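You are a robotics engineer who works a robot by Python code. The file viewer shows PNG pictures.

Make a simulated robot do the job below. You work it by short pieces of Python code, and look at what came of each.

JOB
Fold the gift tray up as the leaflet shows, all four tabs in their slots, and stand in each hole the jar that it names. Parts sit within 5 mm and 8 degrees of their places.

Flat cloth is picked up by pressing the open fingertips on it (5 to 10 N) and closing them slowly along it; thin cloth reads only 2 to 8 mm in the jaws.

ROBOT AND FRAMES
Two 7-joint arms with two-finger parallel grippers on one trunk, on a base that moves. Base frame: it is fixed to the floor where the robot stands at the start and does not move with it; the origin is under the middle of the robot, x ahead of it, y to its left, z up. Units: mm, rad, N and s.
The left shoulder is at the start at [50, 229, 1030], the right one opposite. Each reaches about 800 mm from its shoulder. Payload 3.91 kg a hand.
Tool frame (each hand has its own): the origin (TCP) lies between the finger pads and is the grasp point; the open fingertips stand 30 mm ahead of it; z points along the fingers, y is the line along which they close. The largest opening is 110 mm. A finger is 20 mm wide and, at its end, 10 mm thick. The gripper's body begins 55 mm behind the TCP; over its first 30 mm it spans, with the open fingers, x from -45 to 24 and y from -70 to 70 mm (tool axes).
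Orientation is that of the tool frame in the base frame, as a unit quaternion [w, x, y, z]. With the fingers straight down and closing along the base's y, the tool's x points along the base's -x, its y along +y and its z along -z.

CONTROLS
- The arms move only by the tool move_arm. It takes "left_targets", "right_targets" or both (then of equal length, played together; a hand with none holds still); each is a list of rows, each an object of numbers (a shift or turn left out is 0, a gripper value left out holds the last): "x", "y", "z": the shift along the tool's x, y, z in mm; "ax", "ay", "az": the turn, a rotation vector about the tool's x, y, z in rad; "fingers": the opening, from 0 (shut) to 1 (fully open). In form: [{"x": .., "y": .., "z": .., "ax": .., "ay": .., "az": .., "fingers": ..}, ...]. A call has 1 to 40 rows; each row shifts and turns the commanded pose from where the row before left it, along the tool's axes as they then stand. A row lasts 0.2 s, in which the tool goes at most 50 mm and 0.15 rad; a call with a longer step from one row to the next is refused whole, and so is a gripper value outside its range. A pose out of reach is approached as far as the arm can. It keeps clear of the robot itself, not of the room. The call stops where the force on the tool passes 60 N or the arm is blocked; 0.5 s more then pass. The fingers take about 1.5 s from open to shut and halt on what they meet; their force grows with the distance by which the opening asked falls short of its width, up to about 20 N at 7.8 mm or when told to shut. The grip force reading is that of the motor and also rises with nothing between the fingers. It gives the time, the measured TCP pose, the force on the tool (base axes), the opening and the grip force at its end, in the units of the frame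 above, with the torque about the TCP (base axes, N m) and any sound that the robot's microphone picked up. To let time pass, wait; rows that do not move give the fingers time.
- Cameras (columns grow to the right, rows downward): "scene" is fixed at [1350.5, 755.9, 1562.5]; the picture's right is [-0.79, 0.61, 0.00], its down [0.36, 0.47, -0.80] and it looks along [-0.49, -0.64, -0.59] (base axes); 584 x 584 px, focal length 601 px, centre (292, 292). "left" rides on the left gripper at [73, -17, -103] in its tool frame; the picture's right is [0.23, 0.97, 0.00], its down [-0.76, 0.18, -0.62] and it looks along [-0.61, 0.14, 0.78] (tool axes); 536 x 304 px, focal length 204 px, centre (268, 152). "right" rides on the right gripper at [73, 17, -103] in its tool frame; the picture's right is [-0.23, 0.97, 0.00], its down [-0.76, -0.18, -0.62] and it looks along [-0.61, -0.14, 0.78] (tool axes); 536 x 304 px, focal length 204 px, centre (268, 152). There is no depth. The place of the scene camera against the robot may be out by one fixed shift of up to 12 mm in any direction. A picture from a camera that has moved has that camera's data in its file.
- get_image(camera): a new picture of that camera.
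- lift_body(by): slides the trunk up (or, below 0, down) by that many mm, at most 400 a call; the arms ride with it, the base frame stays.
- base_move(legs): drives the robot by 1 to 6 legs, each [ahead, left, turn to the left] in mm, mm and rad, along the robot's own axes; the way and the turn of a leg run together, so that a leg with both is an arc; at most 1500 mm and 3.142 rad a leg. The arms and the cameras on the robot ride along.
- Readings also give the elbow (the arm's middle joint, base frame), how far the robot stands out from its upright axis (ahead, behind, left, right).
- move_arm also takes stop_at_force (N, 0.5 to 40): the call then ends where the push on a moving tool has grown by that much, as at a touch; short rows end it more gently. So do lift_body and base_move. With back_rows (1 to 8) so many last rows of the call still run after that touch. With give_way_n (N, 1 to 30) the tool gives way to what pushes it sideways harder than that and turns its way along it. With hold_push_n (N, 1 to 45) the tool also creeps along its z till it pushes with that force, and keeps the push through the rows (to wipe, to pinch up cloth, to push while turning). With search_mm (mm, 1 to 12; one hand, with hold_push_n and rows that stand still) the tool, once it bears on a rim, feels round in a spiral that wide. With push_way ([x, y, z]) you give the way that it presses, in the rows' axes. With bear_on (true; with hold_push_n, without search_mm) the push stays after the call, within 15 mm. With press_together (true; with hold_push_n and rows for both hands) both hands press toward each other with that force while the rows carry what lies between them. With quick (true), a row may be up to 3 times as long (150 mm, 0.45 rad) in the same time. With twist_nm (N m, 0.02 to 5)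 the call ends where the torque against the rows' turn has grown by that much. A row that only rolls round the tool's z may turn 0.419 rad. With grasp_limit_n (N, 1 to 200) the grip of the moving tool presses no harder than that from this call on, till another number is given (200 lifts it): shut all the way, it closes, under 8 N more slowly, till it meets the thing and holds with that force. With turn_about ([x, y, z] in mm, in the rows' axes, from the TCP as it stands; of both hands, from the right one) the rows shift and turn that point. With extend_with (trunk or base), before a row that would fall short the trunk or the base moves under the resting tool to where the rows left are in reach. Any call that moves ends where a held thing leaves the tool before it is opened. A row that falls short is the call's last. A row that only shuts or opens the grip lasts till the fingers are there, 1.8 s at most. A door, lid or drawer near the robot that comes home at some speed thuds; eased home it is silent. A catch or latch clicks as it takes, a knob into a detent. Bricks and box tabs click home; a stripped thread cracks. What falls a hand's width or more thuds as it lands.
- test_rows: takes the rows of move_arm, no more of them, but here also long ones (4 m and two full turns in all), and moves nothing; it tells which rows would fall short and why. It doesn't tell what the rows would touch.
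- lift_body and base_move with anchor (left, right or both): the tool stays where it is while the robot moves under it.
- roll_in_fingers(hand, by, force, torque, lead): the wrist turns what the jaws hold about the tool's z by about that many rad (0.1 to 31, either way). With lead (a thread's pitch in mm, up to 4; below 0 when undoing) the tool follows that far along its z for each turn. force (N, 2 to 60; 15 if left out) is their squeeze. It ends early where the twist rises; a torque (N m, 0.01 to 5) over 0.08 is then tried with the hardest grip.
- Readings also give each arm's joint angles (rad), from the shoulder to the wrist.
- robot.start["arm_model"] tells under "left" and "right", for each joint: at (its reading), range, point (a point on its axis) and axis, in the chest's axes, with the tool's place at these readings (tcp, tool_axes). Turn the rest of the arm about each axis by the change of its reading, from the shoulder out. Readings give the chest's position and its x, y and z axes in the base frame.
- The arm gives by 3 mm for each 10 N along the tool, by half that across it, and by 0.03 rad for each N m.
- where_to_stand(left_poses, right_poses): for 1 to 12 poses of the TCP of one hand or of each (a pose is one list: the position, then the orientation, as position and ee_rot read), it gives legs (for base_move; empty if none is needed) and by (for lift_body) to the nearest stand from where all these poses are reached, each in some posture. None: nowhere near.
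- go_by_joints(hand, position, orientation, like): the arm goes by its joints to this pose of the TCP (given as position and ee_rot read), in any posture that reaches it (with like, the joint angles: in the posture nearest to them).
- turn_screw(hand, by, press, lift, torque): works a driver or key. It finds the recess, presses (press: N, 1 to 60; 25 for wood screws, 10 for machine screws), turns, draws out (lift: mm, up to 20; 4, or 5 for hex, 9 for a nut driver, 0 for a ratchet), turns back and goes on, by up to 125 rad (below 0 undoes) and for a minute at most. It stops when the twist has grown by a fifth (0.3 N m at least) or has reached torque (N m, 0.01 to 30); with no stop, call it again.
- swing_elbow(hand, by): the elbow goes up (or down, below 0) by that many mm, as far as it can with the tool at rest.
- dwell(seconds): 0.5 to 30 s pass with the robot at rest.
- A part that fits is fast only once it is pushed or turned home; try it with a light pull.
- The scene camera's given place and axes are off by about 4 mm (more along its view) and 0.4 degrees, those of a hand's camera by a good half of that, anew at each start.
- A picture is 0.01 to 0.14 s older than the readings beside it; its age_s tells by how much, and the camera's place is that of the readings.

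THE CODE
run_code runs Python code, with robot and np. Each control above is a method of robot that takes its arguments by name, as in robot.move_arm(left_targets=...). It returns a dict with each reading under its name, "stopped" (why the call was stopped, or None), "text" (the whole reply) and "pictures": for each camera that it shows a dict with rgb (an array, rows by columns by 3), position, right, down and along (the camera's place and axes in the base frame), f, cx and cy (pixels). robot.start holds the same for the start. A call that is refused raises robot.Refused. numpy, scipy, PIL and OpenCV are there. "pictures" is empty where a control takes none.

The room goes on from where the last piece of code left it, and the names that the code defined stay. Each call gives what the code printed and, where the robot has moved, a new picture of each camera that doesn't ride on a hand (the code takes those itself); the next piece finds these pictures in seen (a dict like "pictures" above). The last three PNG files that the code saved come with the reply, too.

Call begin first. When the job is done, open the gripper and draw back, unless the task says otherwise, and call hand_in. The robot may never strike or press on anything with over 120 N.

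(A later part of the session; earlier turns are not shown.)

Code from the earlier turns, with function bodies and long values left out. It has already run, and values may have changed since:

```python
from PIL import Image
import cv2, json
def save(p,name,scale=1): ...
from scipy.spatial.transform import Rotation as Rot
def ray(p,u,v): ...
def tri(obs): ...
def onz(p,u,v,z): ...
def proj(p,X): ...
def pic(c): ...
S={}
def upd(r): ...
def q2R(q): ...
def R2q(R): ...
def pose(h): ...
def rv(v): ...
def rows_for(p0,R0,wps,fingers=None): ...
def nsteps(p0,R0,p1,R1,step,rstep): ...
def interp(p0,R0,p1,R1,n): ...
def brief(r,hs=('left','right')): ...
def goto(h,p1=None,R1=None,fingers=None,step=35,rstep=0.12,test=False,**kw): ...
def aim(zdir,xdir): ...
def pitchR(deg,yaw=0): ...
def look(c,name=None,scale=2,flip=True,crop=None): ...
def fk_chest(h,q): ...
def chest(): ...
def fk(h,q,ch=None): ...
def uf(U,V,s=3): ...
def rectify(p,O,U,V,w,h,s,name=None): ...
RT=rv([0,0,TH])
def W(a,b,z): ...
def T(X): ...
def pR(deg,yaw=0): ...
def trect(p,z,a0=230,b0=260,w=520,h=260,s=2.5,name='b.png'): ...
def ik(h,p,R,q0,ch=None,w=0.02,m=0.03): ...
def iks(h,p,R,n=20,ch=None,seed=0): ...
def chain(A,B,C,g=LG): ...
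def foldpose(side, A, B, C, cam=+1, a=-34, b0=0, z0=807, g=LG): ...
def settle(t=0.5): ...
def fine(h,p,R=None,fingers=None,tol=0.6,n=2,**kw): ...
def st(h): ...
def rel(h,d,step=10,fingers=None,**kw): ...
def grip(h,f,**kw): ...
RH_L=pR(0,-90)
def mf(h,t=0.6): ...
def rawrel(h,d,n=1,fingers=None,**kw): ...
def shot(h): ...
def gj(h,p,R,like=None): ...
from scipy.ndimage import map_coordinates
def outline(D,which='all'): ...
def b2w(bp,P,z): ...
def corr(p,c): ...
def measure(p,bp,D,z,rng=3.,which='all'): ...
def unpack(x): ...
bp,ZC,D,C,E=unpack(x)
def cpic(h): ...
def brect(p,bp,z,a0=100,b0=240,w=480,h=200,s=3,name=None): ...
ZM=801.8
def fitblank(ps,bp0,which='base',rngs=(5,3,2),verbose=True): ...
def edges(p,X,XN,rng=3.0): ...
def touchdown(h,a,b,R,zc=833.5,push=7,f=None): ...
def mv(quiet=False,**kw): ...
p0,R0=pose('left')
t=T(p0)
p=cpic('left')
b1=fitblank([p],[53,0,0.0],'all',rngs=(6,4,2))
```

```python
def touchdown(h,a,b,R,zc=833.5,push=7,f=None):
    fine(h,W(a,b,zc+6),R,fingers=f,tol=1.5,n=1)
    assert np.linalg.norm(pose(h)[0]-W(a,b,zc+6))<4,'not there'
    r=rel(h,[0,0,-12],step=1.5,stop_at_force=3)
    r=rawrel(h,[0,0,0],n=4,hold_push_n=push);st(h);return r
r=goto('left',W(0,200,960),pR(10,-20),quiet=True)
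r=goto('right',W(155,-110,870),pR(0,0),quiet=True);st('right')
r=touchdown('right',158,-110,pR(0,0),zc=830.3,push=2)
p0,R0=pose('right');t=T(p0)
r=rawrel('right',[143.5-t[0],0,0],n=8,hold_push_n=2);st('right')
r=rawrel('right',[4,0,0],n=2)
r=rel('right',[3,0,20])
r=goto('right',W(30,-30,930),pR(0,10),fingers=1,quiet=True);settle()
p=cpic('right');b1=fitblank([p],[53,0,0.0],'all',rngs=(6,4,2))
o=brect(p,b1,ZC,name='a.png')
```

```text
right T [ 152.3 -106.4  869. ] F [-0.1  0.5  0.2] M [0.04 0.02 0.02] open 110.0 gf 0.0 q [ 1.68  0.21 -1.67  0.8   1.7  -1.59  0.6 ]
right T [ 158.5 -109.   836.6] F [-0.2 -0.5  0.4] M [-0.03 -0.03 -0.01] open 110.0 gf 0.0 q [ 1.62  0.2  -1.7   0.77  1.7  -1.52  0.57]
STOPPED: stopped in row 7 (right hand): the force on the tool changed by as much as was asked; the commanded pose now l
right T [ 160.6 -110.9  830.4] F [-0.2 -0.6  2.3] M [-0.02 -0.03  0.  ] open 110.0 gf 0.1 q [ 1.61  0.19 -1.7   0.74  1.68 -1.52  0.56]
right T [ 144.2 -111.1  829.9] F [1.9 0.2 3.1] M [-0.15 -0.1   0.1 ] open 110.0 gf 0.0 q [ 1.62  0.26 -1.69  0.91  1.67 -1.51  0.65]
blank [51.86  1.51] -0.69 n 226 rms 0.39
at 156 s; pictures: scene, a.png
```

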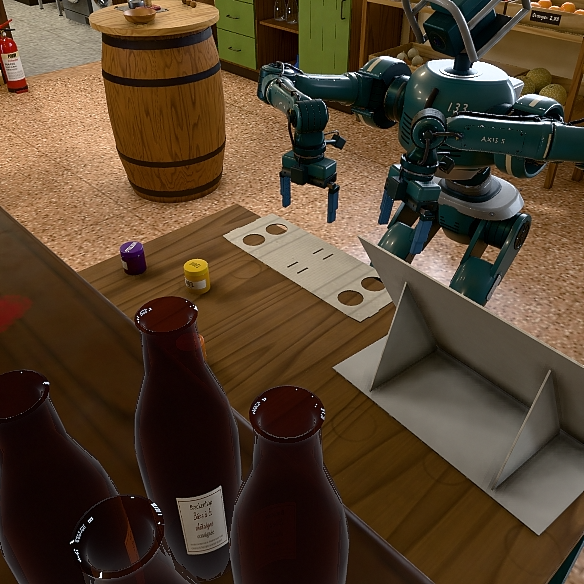

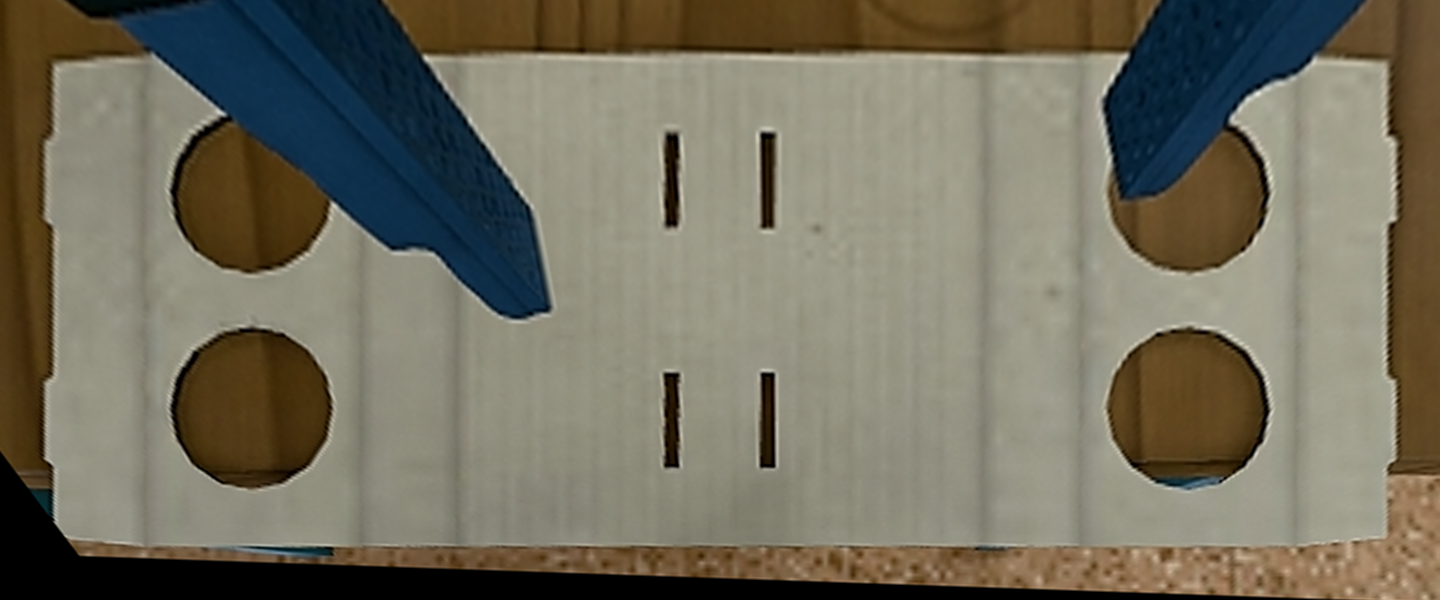

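```python
LA,LB,LC,LG=88.,32.,72.,17.
BP=b1.copy()
def BF(bp=None):
    bp=BP if bp is None else bp
    return W(bp[0],bp[1],0),RT@rv([0,0,bp[2]])
def Bw(a,b,z,bp=None):
    o,R=BF(bp);return o+R@np.array([a,b,z],float)
def Bl(X,bp=None):
    o,R=BF(bp);return R.T@(np.array(X)-o)
def foldpose(side,A,B,C,cam=+1,depth=20,g=17.,ds=0,dz=0):
    (s,z),ang=chain(A,B,C,g)
    R=rv([side*np.radians(ang),0,0])@aim([1,0,0],[0,-side*cam,0])
    return Bw(-80.5+depth-30,side*(s+ds),ZM+z+dz),BF()[1]@R
r=goto('right',W(-100,-250,980),pR(40,20),quiet=True);st('right')
pp,RR=foldpose(-1,0,0,0,cam=-1,depth=-20)
pp2=pp+np.array([0,0,110])
q,e1,e2=ik('right',pp2,RR,np.array([0.44,1.05,-1.27,2.29,-0.92,-1.25,0.18]));print(q,e1,e2,T(fk('right',q)[2][3]))
r=gj('right',pp2,RR,q)
print(goto('right',pp,RR,test=True))
```

```text
right T [-101.7 -247.1  978.9] F [ 0.3  0.5 -0.6] M [ 0.01 -0.02  0.03] open 110.0 gf 0.1 q [ 1.87  1.54 -1.4   2.5   1.53 -1.28  0.68]
[ 0.51  1.11 -1.33  2.48 -1.13 -1.44  0.13] 15.539226020100665 0.26398553107273054 [-328.76 -484.47  891.36]
Traceback (most recent call last):
  File "code26", line 19, in <module>
    r=gj('right',pp2,RR,q)
  File "code17", line 5, in gj
    r=robot.go_by_joints(**kw);upd(r);st(h)
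Refused: it found no way there; nothing moved
at 158 s; pictures: scene
```

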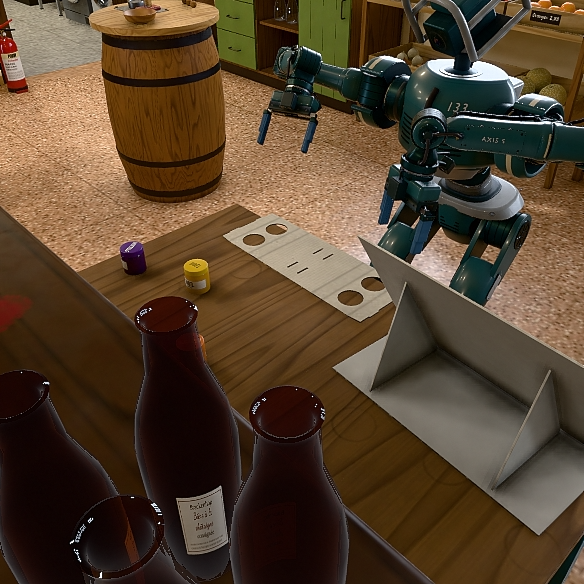

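```python
r=robot.lift_body(by=50);upd(r)
print(S['chest position'])
r=goto('right',W(-20,-260,930),pR(70,10),quiet=True);st('right')
print(goto('right',W(-50,-250,880),RR,test=True))
r=goto('right',W(-50,-250,880),RR,quiet=True,fingers=0.3);st('right')
print(goto('right',pp+[0,0,50],RR,test=True))
```

```text
[107.1, -161.4, 1072.5]
  * right hand out of reach, approached as far as the arm can row 1 (row 1: joint 4 at its end (1 is at the shoulder); short by 16.0 mm and 0.07 rad)
right T [ -95.4 -247.8 1022.2] F [-0.2  0.1  0.2] M [-0.03  0.    0.  ] open 110.0 gf 0.0 q [ 1.91  1.55 -1.48  2.51  1.47 -1.24  0.7 ]
right hand would fall short: row 1, 2, 3, 4, 5, 6, 7, 8, 9, 10, 11, 12, 13, 14 (row 1: joint 4 at its end (1 is at the shoulder); short by 9.0 mm and 0.105 rad; another posture of the arm reaches the last pose; with extend_with the robot looks for a place from which the rows are in reach)
  * right hand out of reach, approached as far as the arm can row 1 (row 1: joint 4 at its end (1 is at the shoulder); short by 10.0 mm and 0.105 rad)
right T [ -94.9 -249.2 1022.1] F [ 1.1 -0.1 -0.1] M [0.   0.04 0.03] open 33.1 gf 0.1 q [ 1.91  1.55 -1.48  2.51  1.46 -1.23  0.69]
right hand would fall short: row 1, 2, 3, 4, 5, 6, 7, 8, 9, 10, 11, 12, 13, 14 (row 1: joint 4 at its end (1 is at the shoulder); short by 11.0 mm and 0.105 rad; another posture of the arm reaches the last pose; with extend_with the robot looks for a place from which the rows are in reach)
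at 161 s; pictures: scene
```

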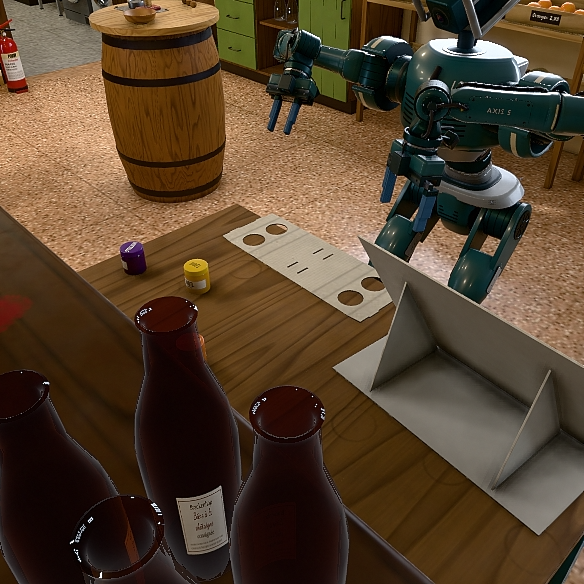

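```python
def path_rows(h,wps,step=35,rstep=0.12,fingers=None):
    p,R=pose(h);p0,R0=p,R;L=[]
    for w in wps:
        p1=p if w[0] is None else np.array(w[0],float);R1=R if w[1] is None else w[1]
        L+=interp(p,R,p1,R1,nsteps(p,R,p1,R1,step,rstep));p,R=p1,R1
    return rows_for(p0,R0,L,fingers)
def go(h,wps,step=35,rstep=0.12,fingers=None,force=False,**kw):
    while True:
        rows=path_rows(h,wps,step,rstep,fingers)
        if len(rows)<=40 or len(wps)==1: break
        k=len(wps)-1
        while k>1 and len(path_rows(h,wps[:k],step,rstep))>40:k-=1
        r=go(h,wps[:k],step,rstep,fingers,force,**kw);wps=wps[k:]
        if r.get('stopped'): return r
    for i in range(0,len(rows),40):
        t=robot.test_rows(**{h+'_targets':rows[i:i+40]})['text']
        if 'every row is in reach' not in t and not force: raise RuntimeError(t)
        r=mv(quiet=True,**{h+'_targets':rows[i:i+40]},**kw)
        if r.get('stopped') or any('out of reach' in k for k in r): 
            st(h)
            if not force and not r.get('stopped'): raise RuntimeError('fell short')
            break
    return r
r=go('right',[(W(50,-260,990),pR(40,10)),(W(70,-260,950),pR(85,0))]);st('right')
r=go('right',[(W(50,-250,940),RR),(W(-50,-230,870),RR)]);st('right')
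r=go('right',[(pp+[0,0,30],RR)]);st('right')
print(T(S['right_elbow']))
```

```text
right T [  70.3 -259.7  951.1] F [0.5 1.  0.2] M [0.   0.02 0.03] open 33.1 gf 0.0 q [ 1.27  1.21 -1.64  2.19 -0.33 -1.02  1.77]
right T [ -48.1 -231.5  867.4] F [-0.2  0.7 -0.6] M [-0.02 -0.02 -0.03] open 33.1 gf 0.2 q [ 1.18  1.13 -2.11  2.35 -0.85 -1.5   0.45]
right T [ -80.4 -203.8  830.9] F [-0.4  0.5 -0.5] M [ 0.01 -0.   -0.02] open 33.1 gf 0.0 q [ 1.    1.   -2.11  2.3  -0.97 -1.66  0.43]
[-260.93 -468.    968.7 ]
at 168 s; pictures: scene
```

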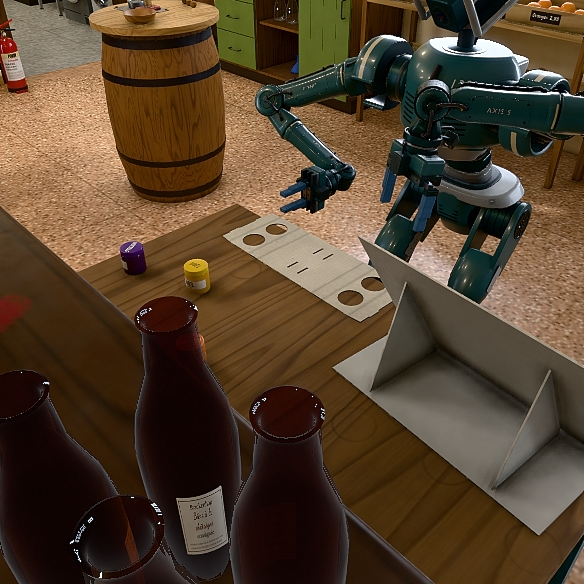

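```python
r=go('left',[(W(70,100,940),pR(0,-50)),(W(70,-55,880),RH_L)],fingers=0.7)
r=touchdown('left',70,-55,RH_L,push=12)
r=rawrel('left',[0,0,0],n=3,hold_push_n=15,bear_on=True);st('left')
r=fine('right',pp,RR,fingers=0.2)
look('right','a.png',2,flip=False)
pg,RG=foldpose(-1,0,0,0,cam=-1,depth=21)
r=goto('right',pg,RG,step=5,quiet=True,stop_at_force=4)
r=fine('right',pg,RG)
print(T(pg))
p=look('right','b.png',3,flip=False)
```

```text
left T [ 69.3 -56.2 837.1] F [-0.1  0.2  0. ] M [ 0.01 -0.02 -0.02] open 77.0 gf 0.1 q [ 1.6  -0.14 -1.83  0.88  1.76 -1.39 -0.58]
STOPPED: stopped in row 5 (left hand): the force on the tool changed by as much as was asked; the commanded pose now li
left T [ 69.7 -57.2 832.8] F [-1.2  2.  12.6] M [0.01 0.1  0.02] open 77.0 gf 0.1 q [ 1.59 -0.15 -1.83  0.86  1.76 -1.39 -0.59]
  * left_still pressing with 15
left T [ 69.7 -57.2 832.8] F [-1.2  1.2 16.4] M [ 0.02  0.19 -0.05] open 77.0 gf 0.0 q [ 1.59 -0.15 -1.83  0.86  1.76 -1.39 -0.59]
  * left_still pressing with 15
  * left_still pressing with 15
  * left_still pressing with 15
right T [ -80.8 -205.5  802.4] F [-0.1  0.5 -0.1] M [-0.03  0.01  0.01] open 22.2 gf 0.0 q [ 0.95  0.98 -2.11  2.23 -0.99 -1.64  0.48]
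  * left_still pressing with 15
  * left_still pressing with 15
  * left_still pressing with 15
  * left_still pressing with 15
right T [ -39.8 -206.2  801.1] F [ 0.1 -0.4 -0.6] M [-0.02  0.02  0.04] open 22.2 gf 0.1 q [ 1.02  0.95 -2.07  2.14 -0.9  -1.56  0.51]
[ -40.17 -206.39  801.8 ]
at 184 s; pictures: scene, a.png, b.png
```

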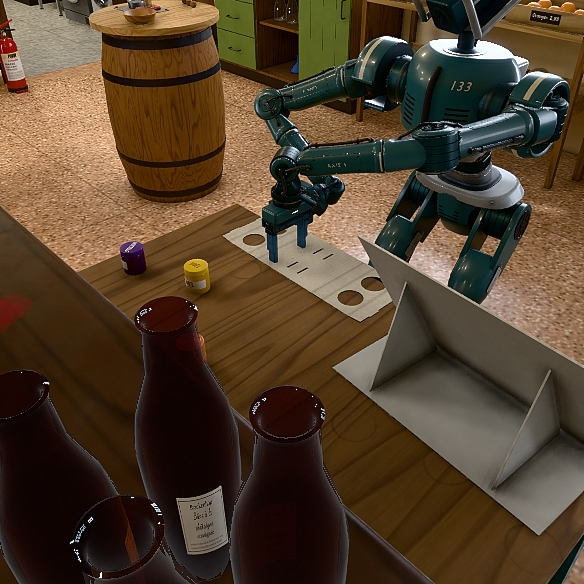

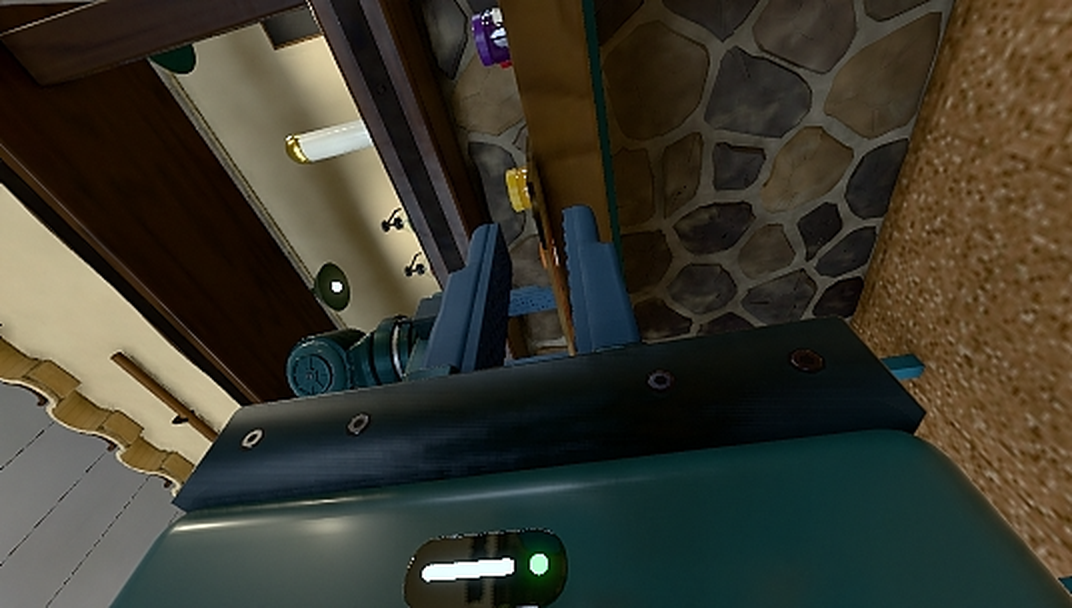

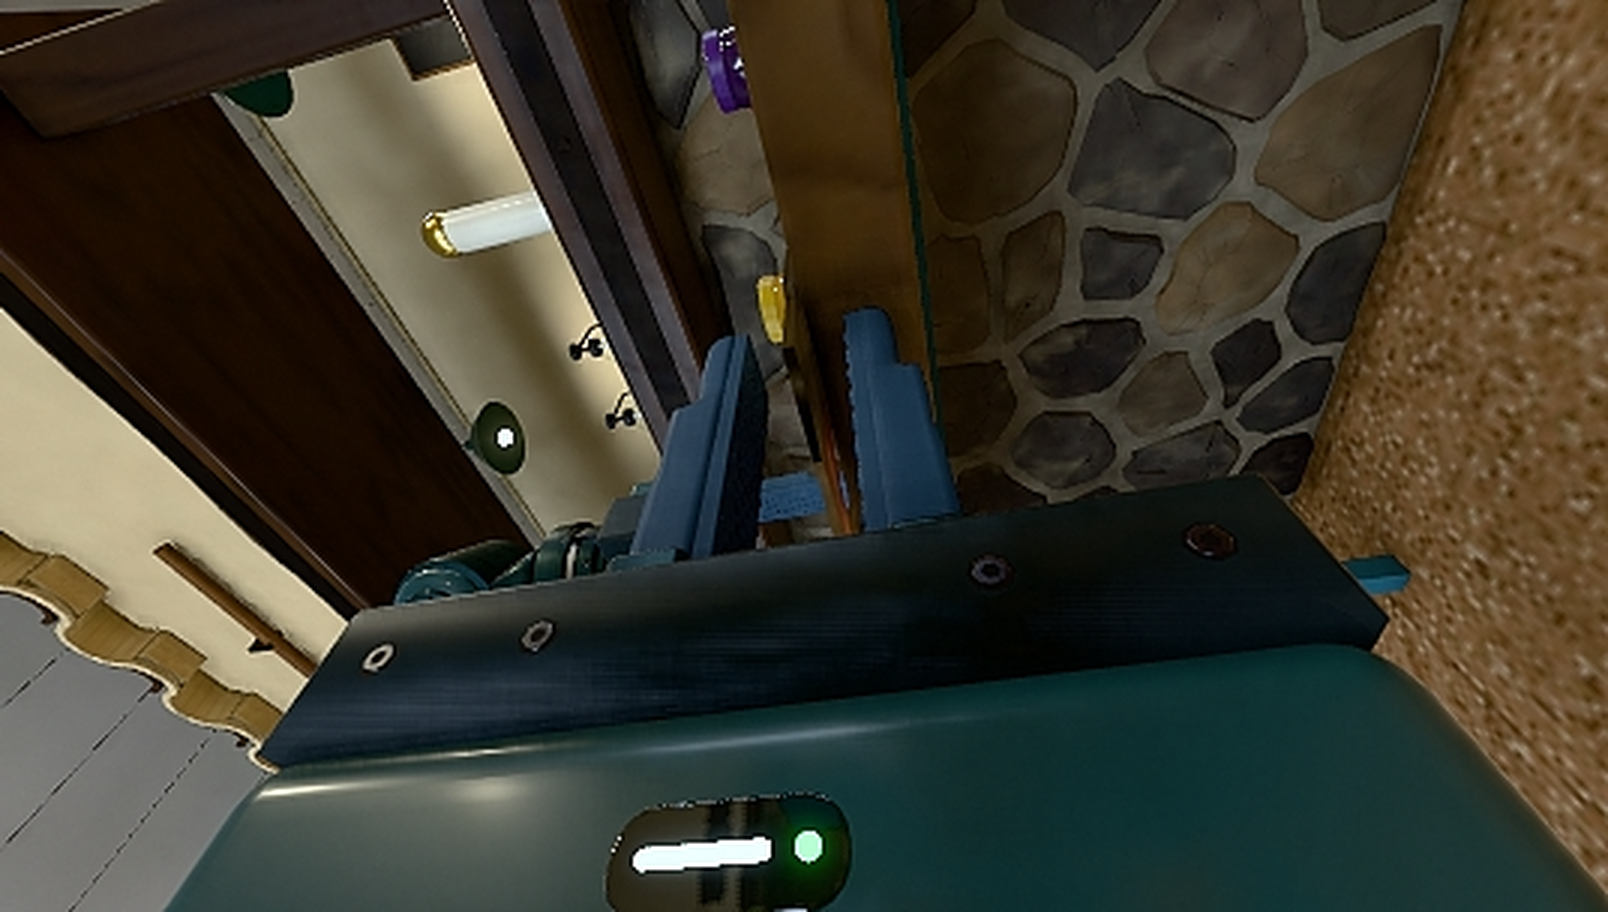

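```python
def mv(quiet=False,**kw):
    r=robot.move_arm(**kw);upd(r)
    hs=[h for h in('left','right') if h+'_targets' in kw]
    if not quiet: brief(r,hs)
    elif r.get('stopped'): print('STOPPED:',r['stopped'][:110])
    known=set(robot.start.keys())
    for k,v in r.items():
        if quiet and k not in known and 'allow a turn' not in k and 'mean force' not in k and 'still pressing' not in k and not k.startswith('stopped'): print('  *',k,v)
    return r
FS={}
def fold_to(h,tgt,dstep=4.,mm=4.,**kw):
    cur=np.array(FS['ang'],float);tgt=np.array(tgt,float)
    fp=lambda k:foldpose(FS['side'],*k[:3],cam=FS['cam'],depth=FS['depth'],g=FS['g'],ds=k[3],dz=k[4])
    if len(tgt)==3: tgt=np.r_[tgt,cur[3:]]
    n=max(1,int(np.ceil(abs(sum(tgt[:3])-sum(cur[:3]))/dstep)),int(np.ceil(np.linalg.norm(fp(tgt)[0]-fp(cur)[0])/mm)))
    rows=rows_for(*fp(cur),[fp(cur+(tgt-cur)*i/n) for i in range(1,n+1)])
    t=robot.test_rows(**{h+'_targets':rows})['text']
    assert 'every row is in reach' in t,t
    r=mv(quiet=True,**{h+'_targets':rows},**kw)
    FS['ang']=tgt
    F=mf(h);p,R=pose(h);pn,Rn=fp(tgt)
    print(tgt,'err',(BF()[1].T@(p-pn)).round(1),np.degrees(BF()[1].T@Rot.from_matrix(R@Rn.T).as_rotvec()).round(1),'F',F.round(1),'M',(RT.T@np.array(S[h+'_moment'])).round(2),'open',S[h+'_opening'],'| other F',(RT.T@np.array(S[('left' if h=='right' else 'right')+'_mean force'])).round(1),'q',np.round(S[h+'_joint angles'][3:],2))
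    return r
r=rawrel('right',[0,0,0.7])
r=grip('right',0);print(mf('right'));st('right')
FS.update(side=-1,cam=-1,depth=21,g=17.,ang=[0,0,0,0,0])
for c in(10,20,30): r=fold_to('right',[0,0,c],dstep=2.5)
p=look('right','b.png',3,flip=False)
```

```text
[-1.7  -0.56  0.15]
right T [ -39.6 -206.5  801.4] F [-2.4 -0.4  0.1] M [-0.   -0.01  0.03] open 2.0 gf 20.2 q [ 1.02  0.95 -2.07  2.14 -0.9  -1.56  0.51]
[ 0.  0. 10.  0.  0.] err [ 0.7 -0.7 -1.3] [ 0.2 -0.3 -0.2] F [ 1.4 -0.2  1.2] M [ 0.11  0.03 -0.01] open 1.9 | other F [-1.   1.2 14.7] q [ 2.15 -0.9  -1.57  0.34]
[ 0.  0. 20.  0.  0.] err [-0.6 -0.5 -0. ] [-0.1 -0.2 -0.2] F [-0.  -2.5  1.9] M [0.17 0.04 0.  ] open 1.9 | other F [-0.8  1.2 14.5] q [ 2.15 -0.88 -1.59  0.17]
[ 0.  0. 30.  0.  0.] err [-0.8 -1.9  0.1] [ 0.2 -0.1 -0.3] F [ 1.9 -0.1  2.2] M [0.14 0.04 0.05] open 1.9 | other F [-1.   1.4 14.6] q [ 2.17 -0.87 -1.6   0.  ]
at 191 s; pictures: scene, b.png
```

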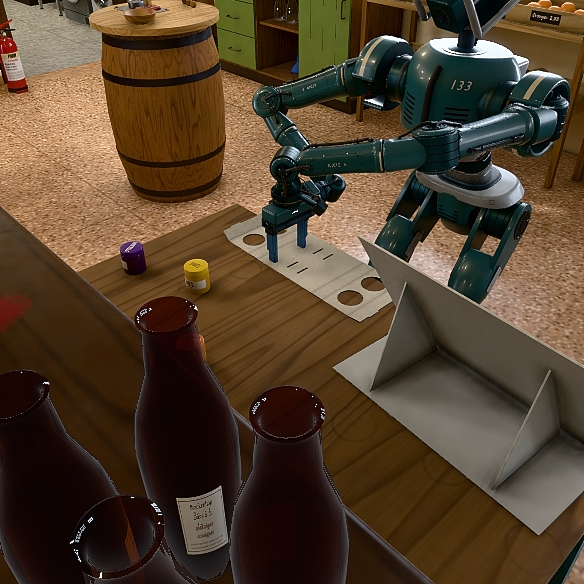

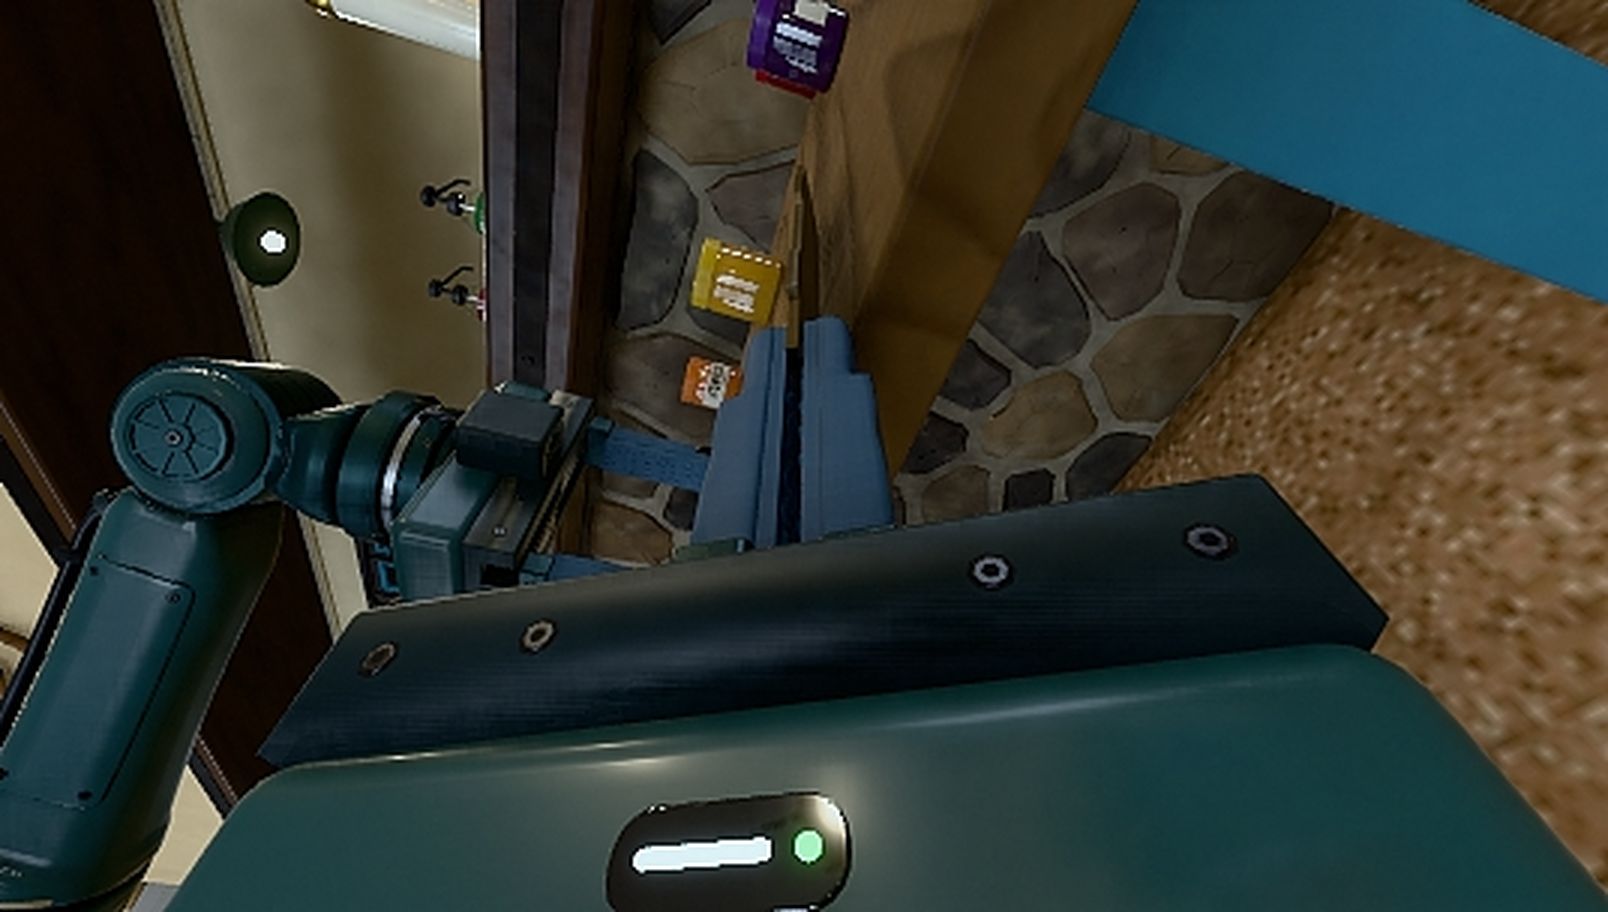

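```python
for c in(50,70,90,105): r=fold_to('right',[0,0,c],dstep=3)
p=look('right','a.png',2)
for c in(95,85,75): r=fold_to('right',[0,0,c],dstep=3)
```

```text
[ 0.  0. 50.  0.  0.] err [-2.6 -0.7 -2.3] [ 0.  -0.2 -0.1] F [0.1 1.9 1.8] M [ 0.17  0.07 -0.01] open 1.9 | other F [-0.7  0.6 14.5] q [ 2.17 -0.87 -1.61 -0.36]
[ 0.  0. 70.  0.  0.] err [ 0.7 -1.7  0.2] [ 0.4 -0.1 -0.2] F [2.4 1.6 3. ] M [0.11 0.08 0.02] open 1.9 | other F [-2.6  0.6 15. ] q [ 2.19 -0.86 -1.61 -0.72]
[ 0.  0. 90.  0.  0.] err [-0.1 -2.1 -0.4] [-0.  -0.2  0. ] F [-1.9  1.8  4.2] M [ 0.05 -0.1  -0.06] open 1.9 | other F [-1.5  0.3 15.6] q [ 2.18 -0.85 -1.62 -1.08]
[  0.   0. 105.   0.   0.] err [ 1.6 -0.4 -1.6] [-0.1 -0.2 -0. ] F [0.6 1.6 3.4] M [ 0.03 -0.05 -0.02] open 1.9 | other F [-1.8  0.4 14.5] q [ 2.18 -0.85 -1.62 -1.37]
[ 0.  0. 95.  0.  0.] err [ 0.4 -1.4 -0.5] [-0.  -0.3 -0.1] F [0.8 2.1 0.3] M [ 0.02 -0.16  0.01] open 1.9 | other F [-2.3  0.6 14.5] q [ 2.19 -0.86 -1.6  -1.2 ]
[ 0.  0. 85.  0.  0.] err [ 0.2 -0.5 -0.1] [-0.1 -0.3  0. ] F [1.8 3.1 0.2] M [ 0.06 -0.02 -0.03] open 1.9 | other F [-2.5  0.2 14.8] q [ 2.19 -0.88 -1.57 -1.04]
[ 0.  0. 75.  0.  0.] err [ 0.7 -1.6  0.4] [-0.4 -0.3  0. ] F [2.  1.  0.3] M [-0.   -0.03 -0.05] open 1.9 | other F [-2.3  0.3 14.5] q [ 2.19 -0.88 -1.56 -0.87]
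at 205 s; pictures: scene, a.png
```

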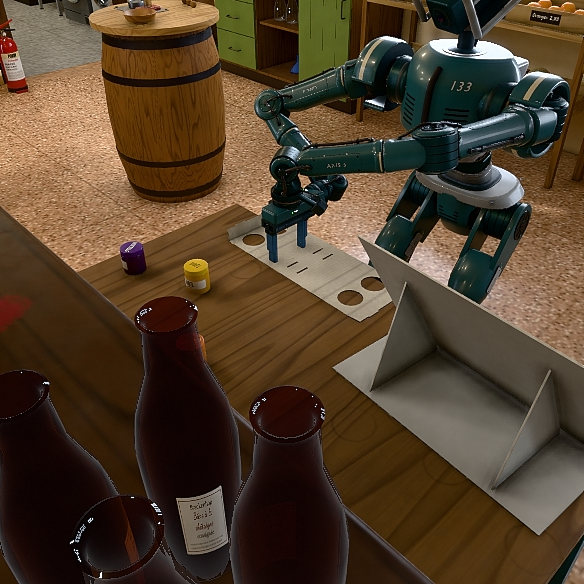

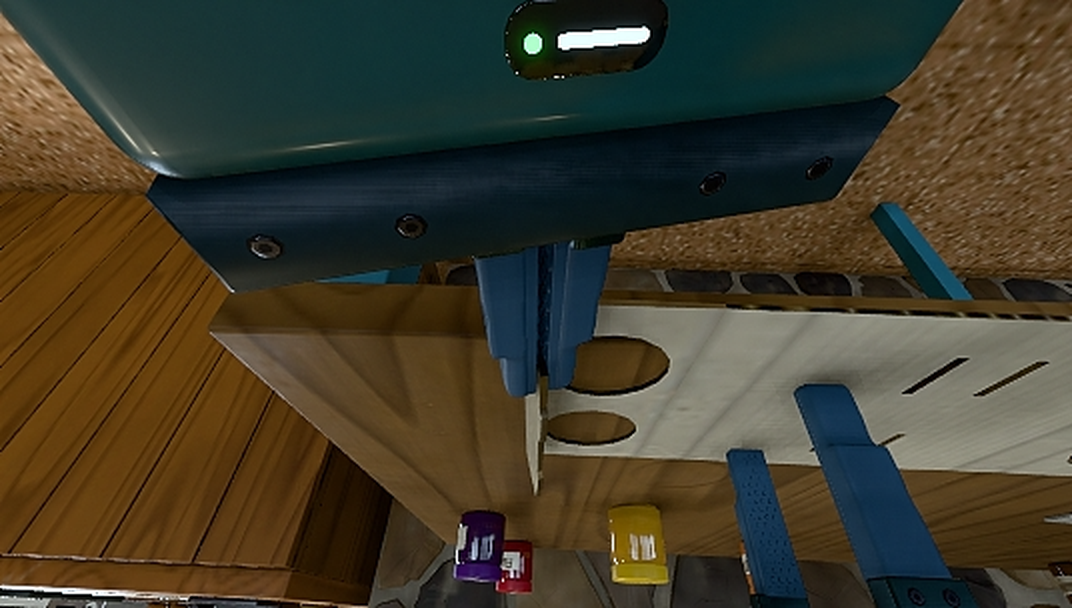

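```python
for c in(106,90): r=fold_to('right',[0,0,c],dstep=3)
r=grip('right',0.25)
r=rel('right',[-40,0,0],step=8);settle()
p=cpic('right');save(p,'a.png',3)
# section through the near edge of the blank
def sect(p,a=-82.2,name='b.png',b0=250,w=500,z0=900,h=120,s=3):
    Rb=BF()[1];o=rectify(p,Bw(a,b0,z0),-Rb[:,1],[0,0,-1],w,h,s)
    return o
def overlay_chain(o,side,A,B,C,b0=250,z0=900,s=3,col=(255,0,0)):
    a=np.radians([A,A+B,A+B+C]);pts=[np.array([0,0.]),np.array([LA,0.])]
    for L,t in zip((LB,LC,30.5),a): pts.append(pts[-1]+L*np.array([np.cos(t),np.sin(t)]))
    for q in pts: cv2.circle(o,(int((b0-side*q[0])*s),int((z0-ZM-q[1])*s)),3,col,-1)
    return o
o=sect(p,b0=-60,w=200,z0=860,h=80,s=6);o=overlay_chain(o,-1,0,0,90,b0=-60,z0=860,s=6);Image.fromarray(o).save('b.png')
```

```text
[  0.   0. 106.   0.   0.] err [-0.2 -2.1 -0.9] [-0.  -0.2  0.2] F [3.5 1.7 0.8] M [ 0.08 -0.11  0.03] open 2.1 | other F [-2.5  0.3 14.9] q [ 2.18 -0.86 -1.62 -1.39]
[ 0.  0. 90.  0.  0.] err [-0.4 -0.6 -1. ] [-0.2 -0.3  0.1] F [2.5 2.6 1.4] M [ 0.02 -0.01 -0.03] open 2.1 | other F [-2.2 -0.1 14.8] q [ 2.18 -0.88 -1.58 -1.12]
at 213 s; pictures: scene, a.png, b.png
```

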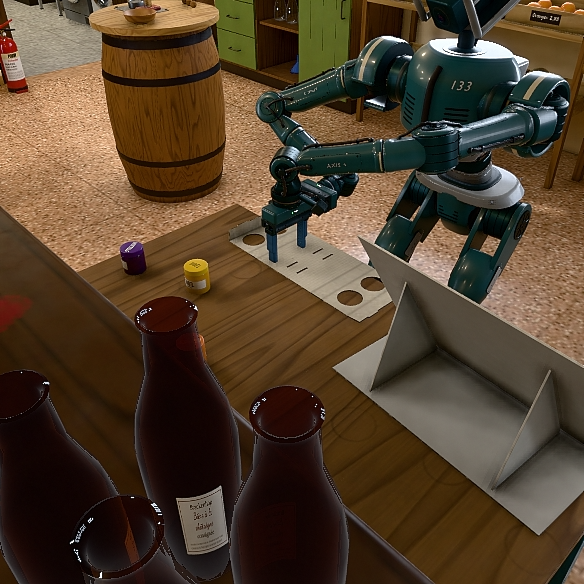

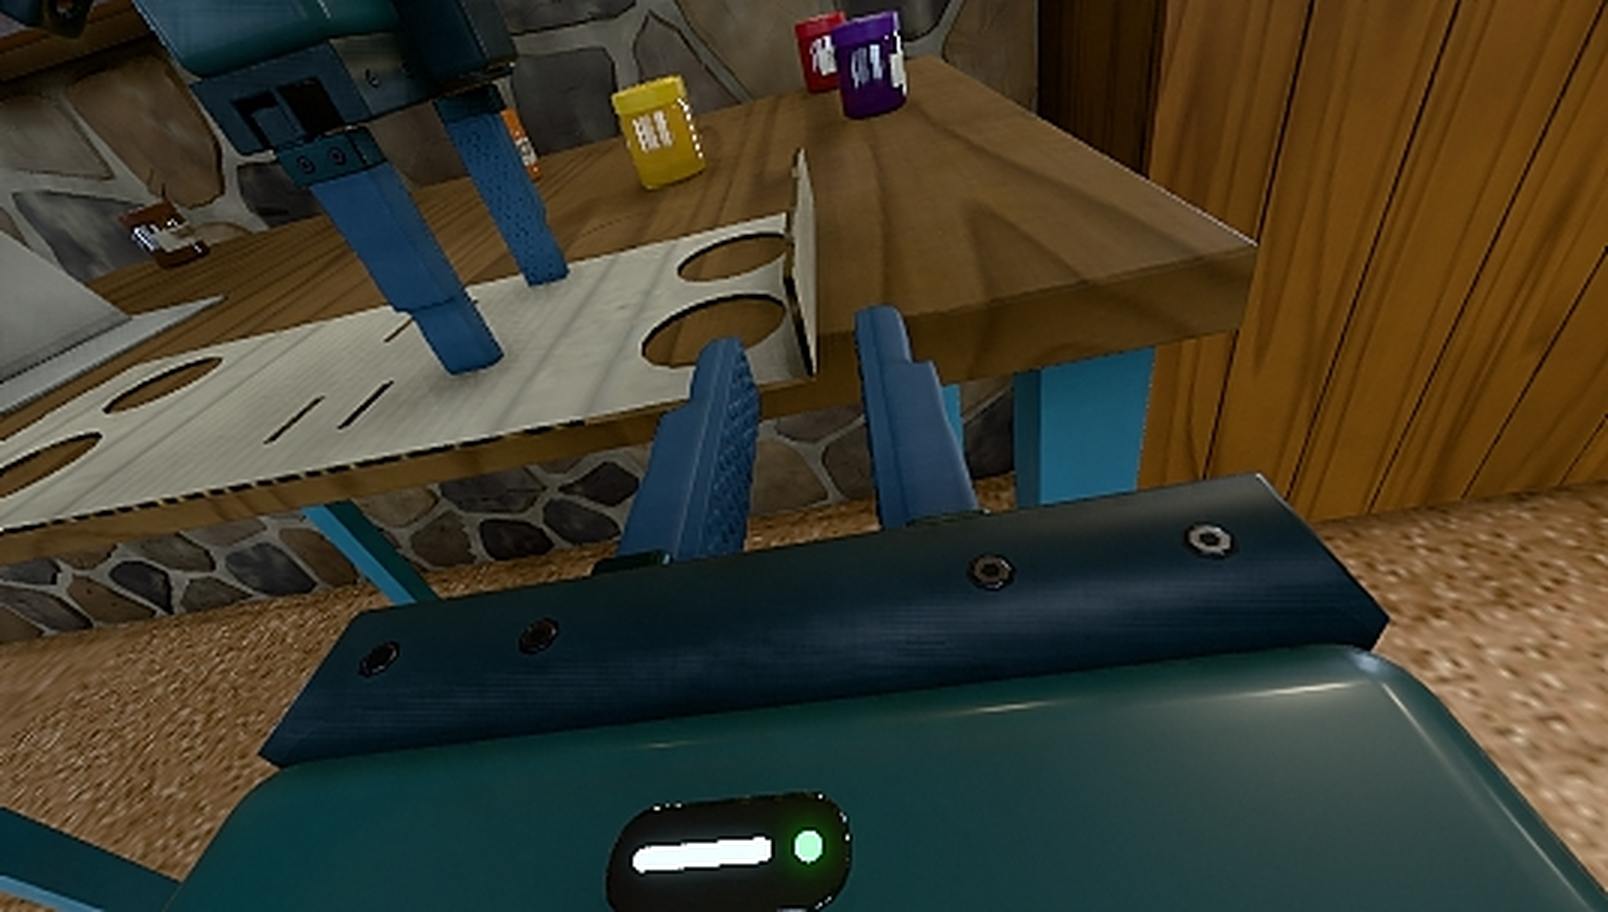

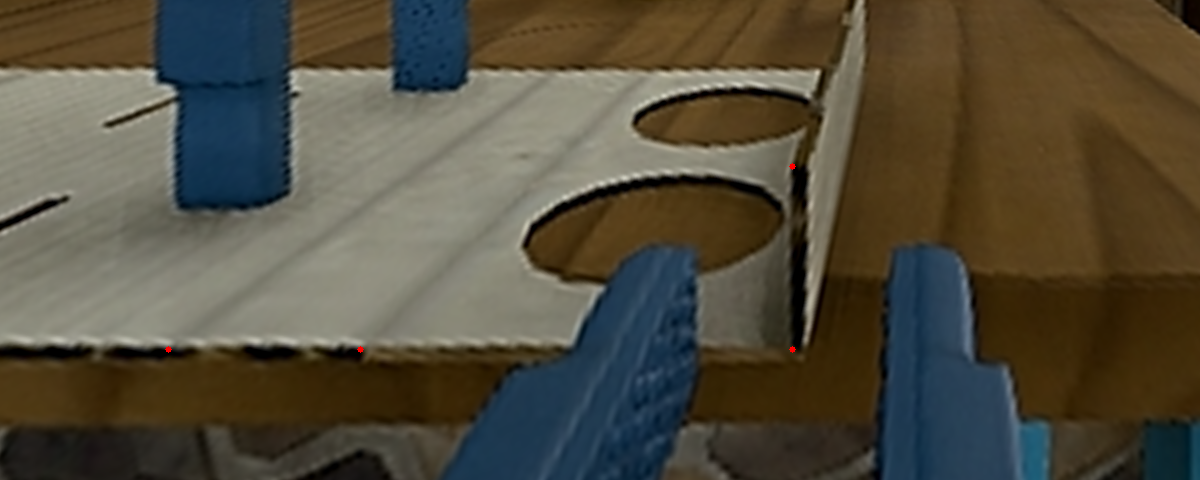

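```python
RH_R=pR(0,90)
def to_fold(h,pp,RR,f=0.3):
    s=-1 if h=='right' else 1
    go(h,[(W(50,s*220,980),pR(35,-s*10)),(W(55,s*230,935),pR(85,0))],fingers=f)
    go(h,[(W(40,s*230,925),RR),(W(-60,s*225,880),RR)])
    t=T(pp)
    go(h,[(W(t[0],t[1],max(t[2],850)),RR),(pp,RR)],step=20)
    fine(h,pp,RR)
def from_fold(h):
    s=-1 if h=='right' else 1
    t=T(pose(h)[0]);R=pose(h)[1]
    go(h,[(W(-75,s*270,max(t[2],860)),R),(W(-50,s*280,915),R),(W(40,s*250,950),pR(85,0))])
    go(h,[(W(50,s*220,990),pR(35,-s*10))]);st(h)
r=rel('left',[0,0,20])
r=go('left',[(W(70,-55,900),None),(W(60,120,960),pR(10,-40))])
pp,RR=foldpose(1,0,0,0,cam=-1,depth=-20)
to_fold('left',pp,RR,0.2)
from_fold('right')
r=go('right',[(W(30,-30,935),pR(0,10))],fingers=0.7);settle()
p=cpic('right');b1=fitblank([p],BP,'base',rngs=(4,3,2))
o=brect(p,b1,ZC,name='a.png')
```

```text
left T [-75.7 214.2 802.4] F [0.6 0.3 0.2] M [ 0.01 -0.03  0.  ] open 21.9 gf 0.1 q [ 0.94  0.92 -2.08  2.21 -0.98 -1.62  0.45]
Traceback (most recent call last):
  File "code33", line 19, in <module>
    from_fold('right')
    ~~~~~~~~~^^^^^^^^^
  File "code33", line 13, in from_fold
    go(h,[(W(-75,s*270,max(t[2],860)),R),(W(-50,s*280,915),R),(W(40,s*250,950),pR(85,0))])
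    ~~^^^^^^^^^^^^^^^^^^^^^^^^^^^^^^^^^^^^^^^^^^^^^^^^^^^^^^^^^^^^^^^^^^^^^^^^^^^^^^^^^^^^
  File "code28", line 18, in go
    if 'every row is in reach' not in t and not force: raise RuntimeError(t)
                                                       ^^^^^^^^^^^^^^^^^^^^^
RuntimeError: right hand would fall short: row 23, 24, 25, 26, 27, 28, 29, 30, 31, 32 (row 23: joint 3, 7 at its end (1 is at the shoulder); short by 4.0 mm and 0.105 rad; another posture of the arm reaches the last pose; with extend_with the robot looks for a place from which the rows are in reach)
at 228 s; pictures: scene
```

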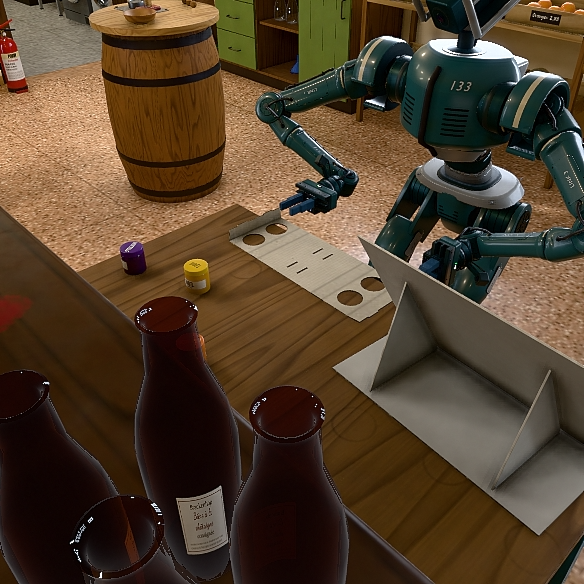

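```python
def rollR(side,ang): # ang: 0 camera outward, 90 up, 180 inward, -90 down
    return RT@rv([side*np.radians(ang),0,0])@aim([1,0,0],[0,side,0])
def cur_roll(h):
    s=-1 if h=='right' else 1
    x=RT.T@pose(h)[1][:,0];a=np.degrees(np.arctan2(x[2],s*x[1]))
    return a if a>-135 else a+360
def from_fold(h):
    s=-1 if h=='right' else 1
    t=T(pose(h)[0]);R=pose(h)[1];a=cur_roll(h)
    go(h,[(W(-75,s*270,max(t[2],860)),R),(W(-45,s*290,915),rollR(s,a/2)),(W(10,s*260,945),rollR(s,0))])
    go(h,[(W(40,s*240,950),pR(85,0)),(W(50,s*220,990),pR(35,-s*10))]);st(h)
from_fold('right')
r=go('right',[(W(30,-30,935),pR(0,10))],fingers=0.7);settle()
p=cpic('right');b1=fitblank([p],BP,'base',rngs=(4,3,2))
o=brect(p,b1,ZC,name='a.png')
```

```text
right T [  48.9 -219.2  989.1] F [ 0.3 -0.5 -0.4] M [-0.02 -0.03  0.  ] open 27.1 gf 0.0 q [ 1.63  1.04 -1.4   2.01  1.25 -1.34  0.83]
blank [52.07  1.39] -0.92 n 95 rms 0.46
at 239 s; pictures: scene, a.png
```

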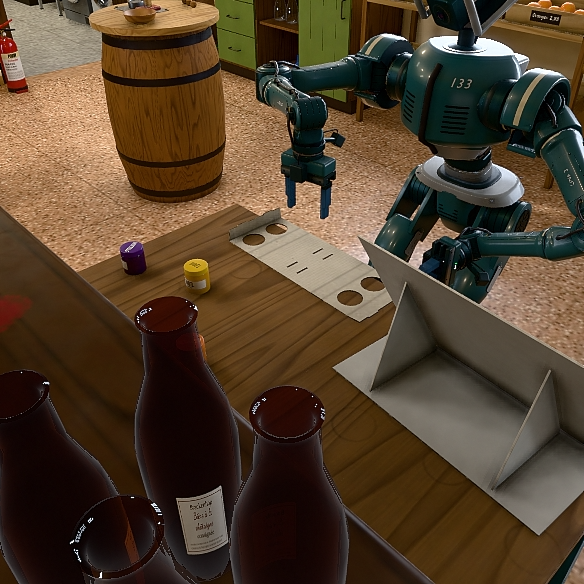

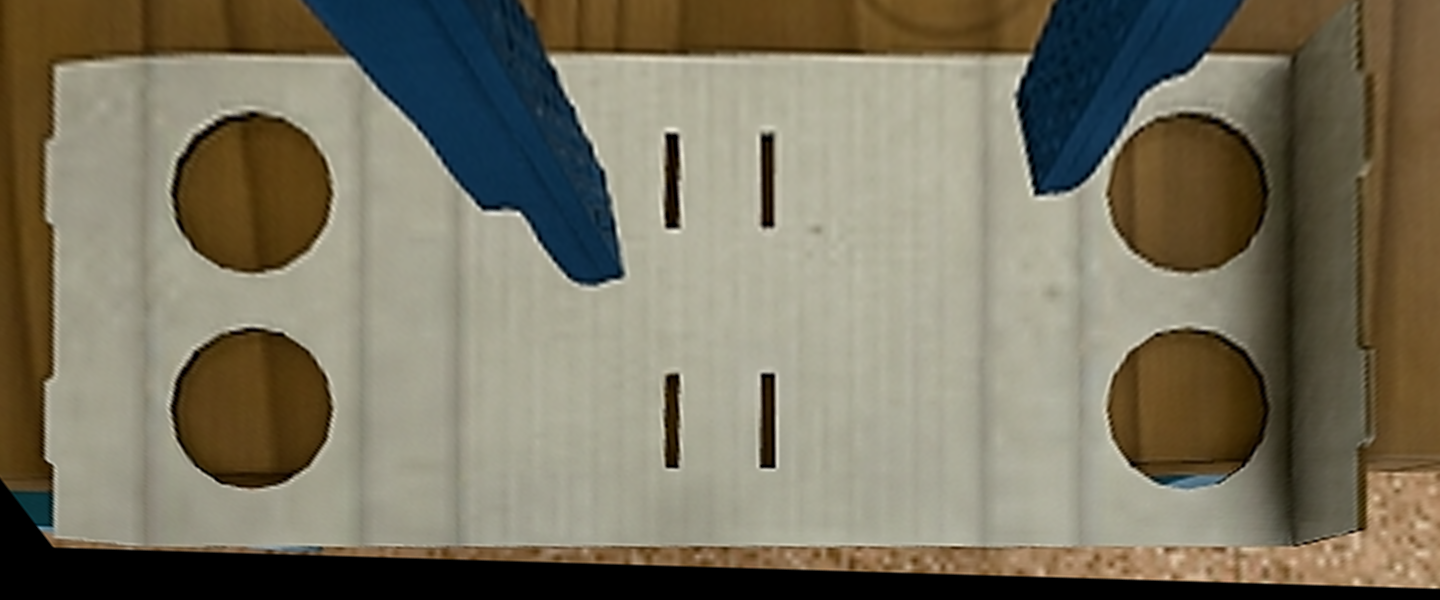

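```python
BP=(BP+b1)/2
r=go('right',[(W(70,38,900),pR(0,60)),(W(70,38,870),RH_R)],fingers=0.7)
r=touchdown('right',70,38,RH_R,push=12)
r=rawrel('right',[0,0,0],n=3,hold_push_n=15,bear_on=True);st('right')
pg,RG=foldpose(1,0,0,0,cam=-1,depth=18)
r=goto('left',pg,RG,step=5,quiet=True,stop_at_force=4)
r=fine('left',pg,RG);print(T(pg))
r=grip('left',0);print(mf('left'));st('left')
FS.update(side=1,cam=-1,depth=18,g=17.,ang=[0,0,0,0,0])
for c in(20,60,106,90): r=fold_to('left',[0,0,c],dstep=3)
p=look('left','a.png',2,flip=False)
```

```text
right T [ 69.6  38.9 837.9] F [-0.1  0.1  0. ] M [ 0.02  0.01 -0.03] open 76.9 gf 0.0 q [ 1.47  0.04 -1.57  1.06  1.48 -1.52 -0.54]
STOPPED: stopped in row 6 (right hand): the force on the tool changed by as much as was asked; the commanded pose now l
right T [ 69.1  38.5 833. ] F [-1.2  0.  13.2] M [-0.08  0.14  0.01] open 76.9 gf 0.3 q [ 1.46  0.04 -1.57  1.05  1.48 -1.52 -0.55]
right T [ 69.1  38.5 833. ] F [-0.8 -0.5 16.3] M [-0.07  0.15  0.06] open 76.9 gf 0.4 q [ 1.46  0.04 -1.57  1.05  1.48 -1.52 -0.55]
left T [-36.1 212.5 802.1] F [-0.5 -0.1  0.7] M [-0.   -0.01  0.  ] open 21.9 gf 0.1 q [ 0.98  0.9  -2.    2.12 -0.91 -1.52  0.48]
[-37.57 211.74 801.8 ]
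[-0.24 -0.16  0.06]
left T [-35.9 210.8 802.6] F [ 0.3 -0.5 -0.6] M [ 0.07  0.01 -0.01] open 1.7 gf 19.7 q [ 0.98  0.9  -2.    2.12 -0.9  -1.52  0.48]
[ 0.  0. 20.  0.  0.] err [1.6 0.1 0.8] [-0.2 -0.2 -0. ] F [ 1.8 -0.7  1.4] M [-0.18 -0.05 -0.03] open 2.4 | other F [-1.2 -0.9 14.7] q [ 2.14 -0.88 -1.55  0.14]
[ 0.  0. 60.  0.  0.] err [2.  0.  0.3] [-0.3 -0.3 -0.3] F [ 1.1 -2.8  2.1] M [-0.2  -0.08 -0.04] open 2.4 | other F [-0.9 -0.7 14.4] q [ 2.17 -0.84 -1.59 -0.56]
[  0.   0. 106.   0.   0.] err [ 0.  -1.6  1.1] [-0.1 -0.1 -0.3] F [ 1.2 -2.9  1. ] M [-0.17 -0.04  0.  ] open 2.4 | other F [-1.5 -0.8 14.3] q [ 2.16 -0.81 -1.63 -1.38]
[ 0.  0. 90.  0.  0.] err [ 2.  -0.7  0.6] [-0.3 -0.1  0.2] F [ 0.4 -1.6  3.6] M [-0.07 -0.07 -0.04] open 2.4 | other F [-1.1 -1.  14.6] q [ 2.16 -0.84 -1.59 -1.12]
at 266 s; pictures: scene, a.png
```

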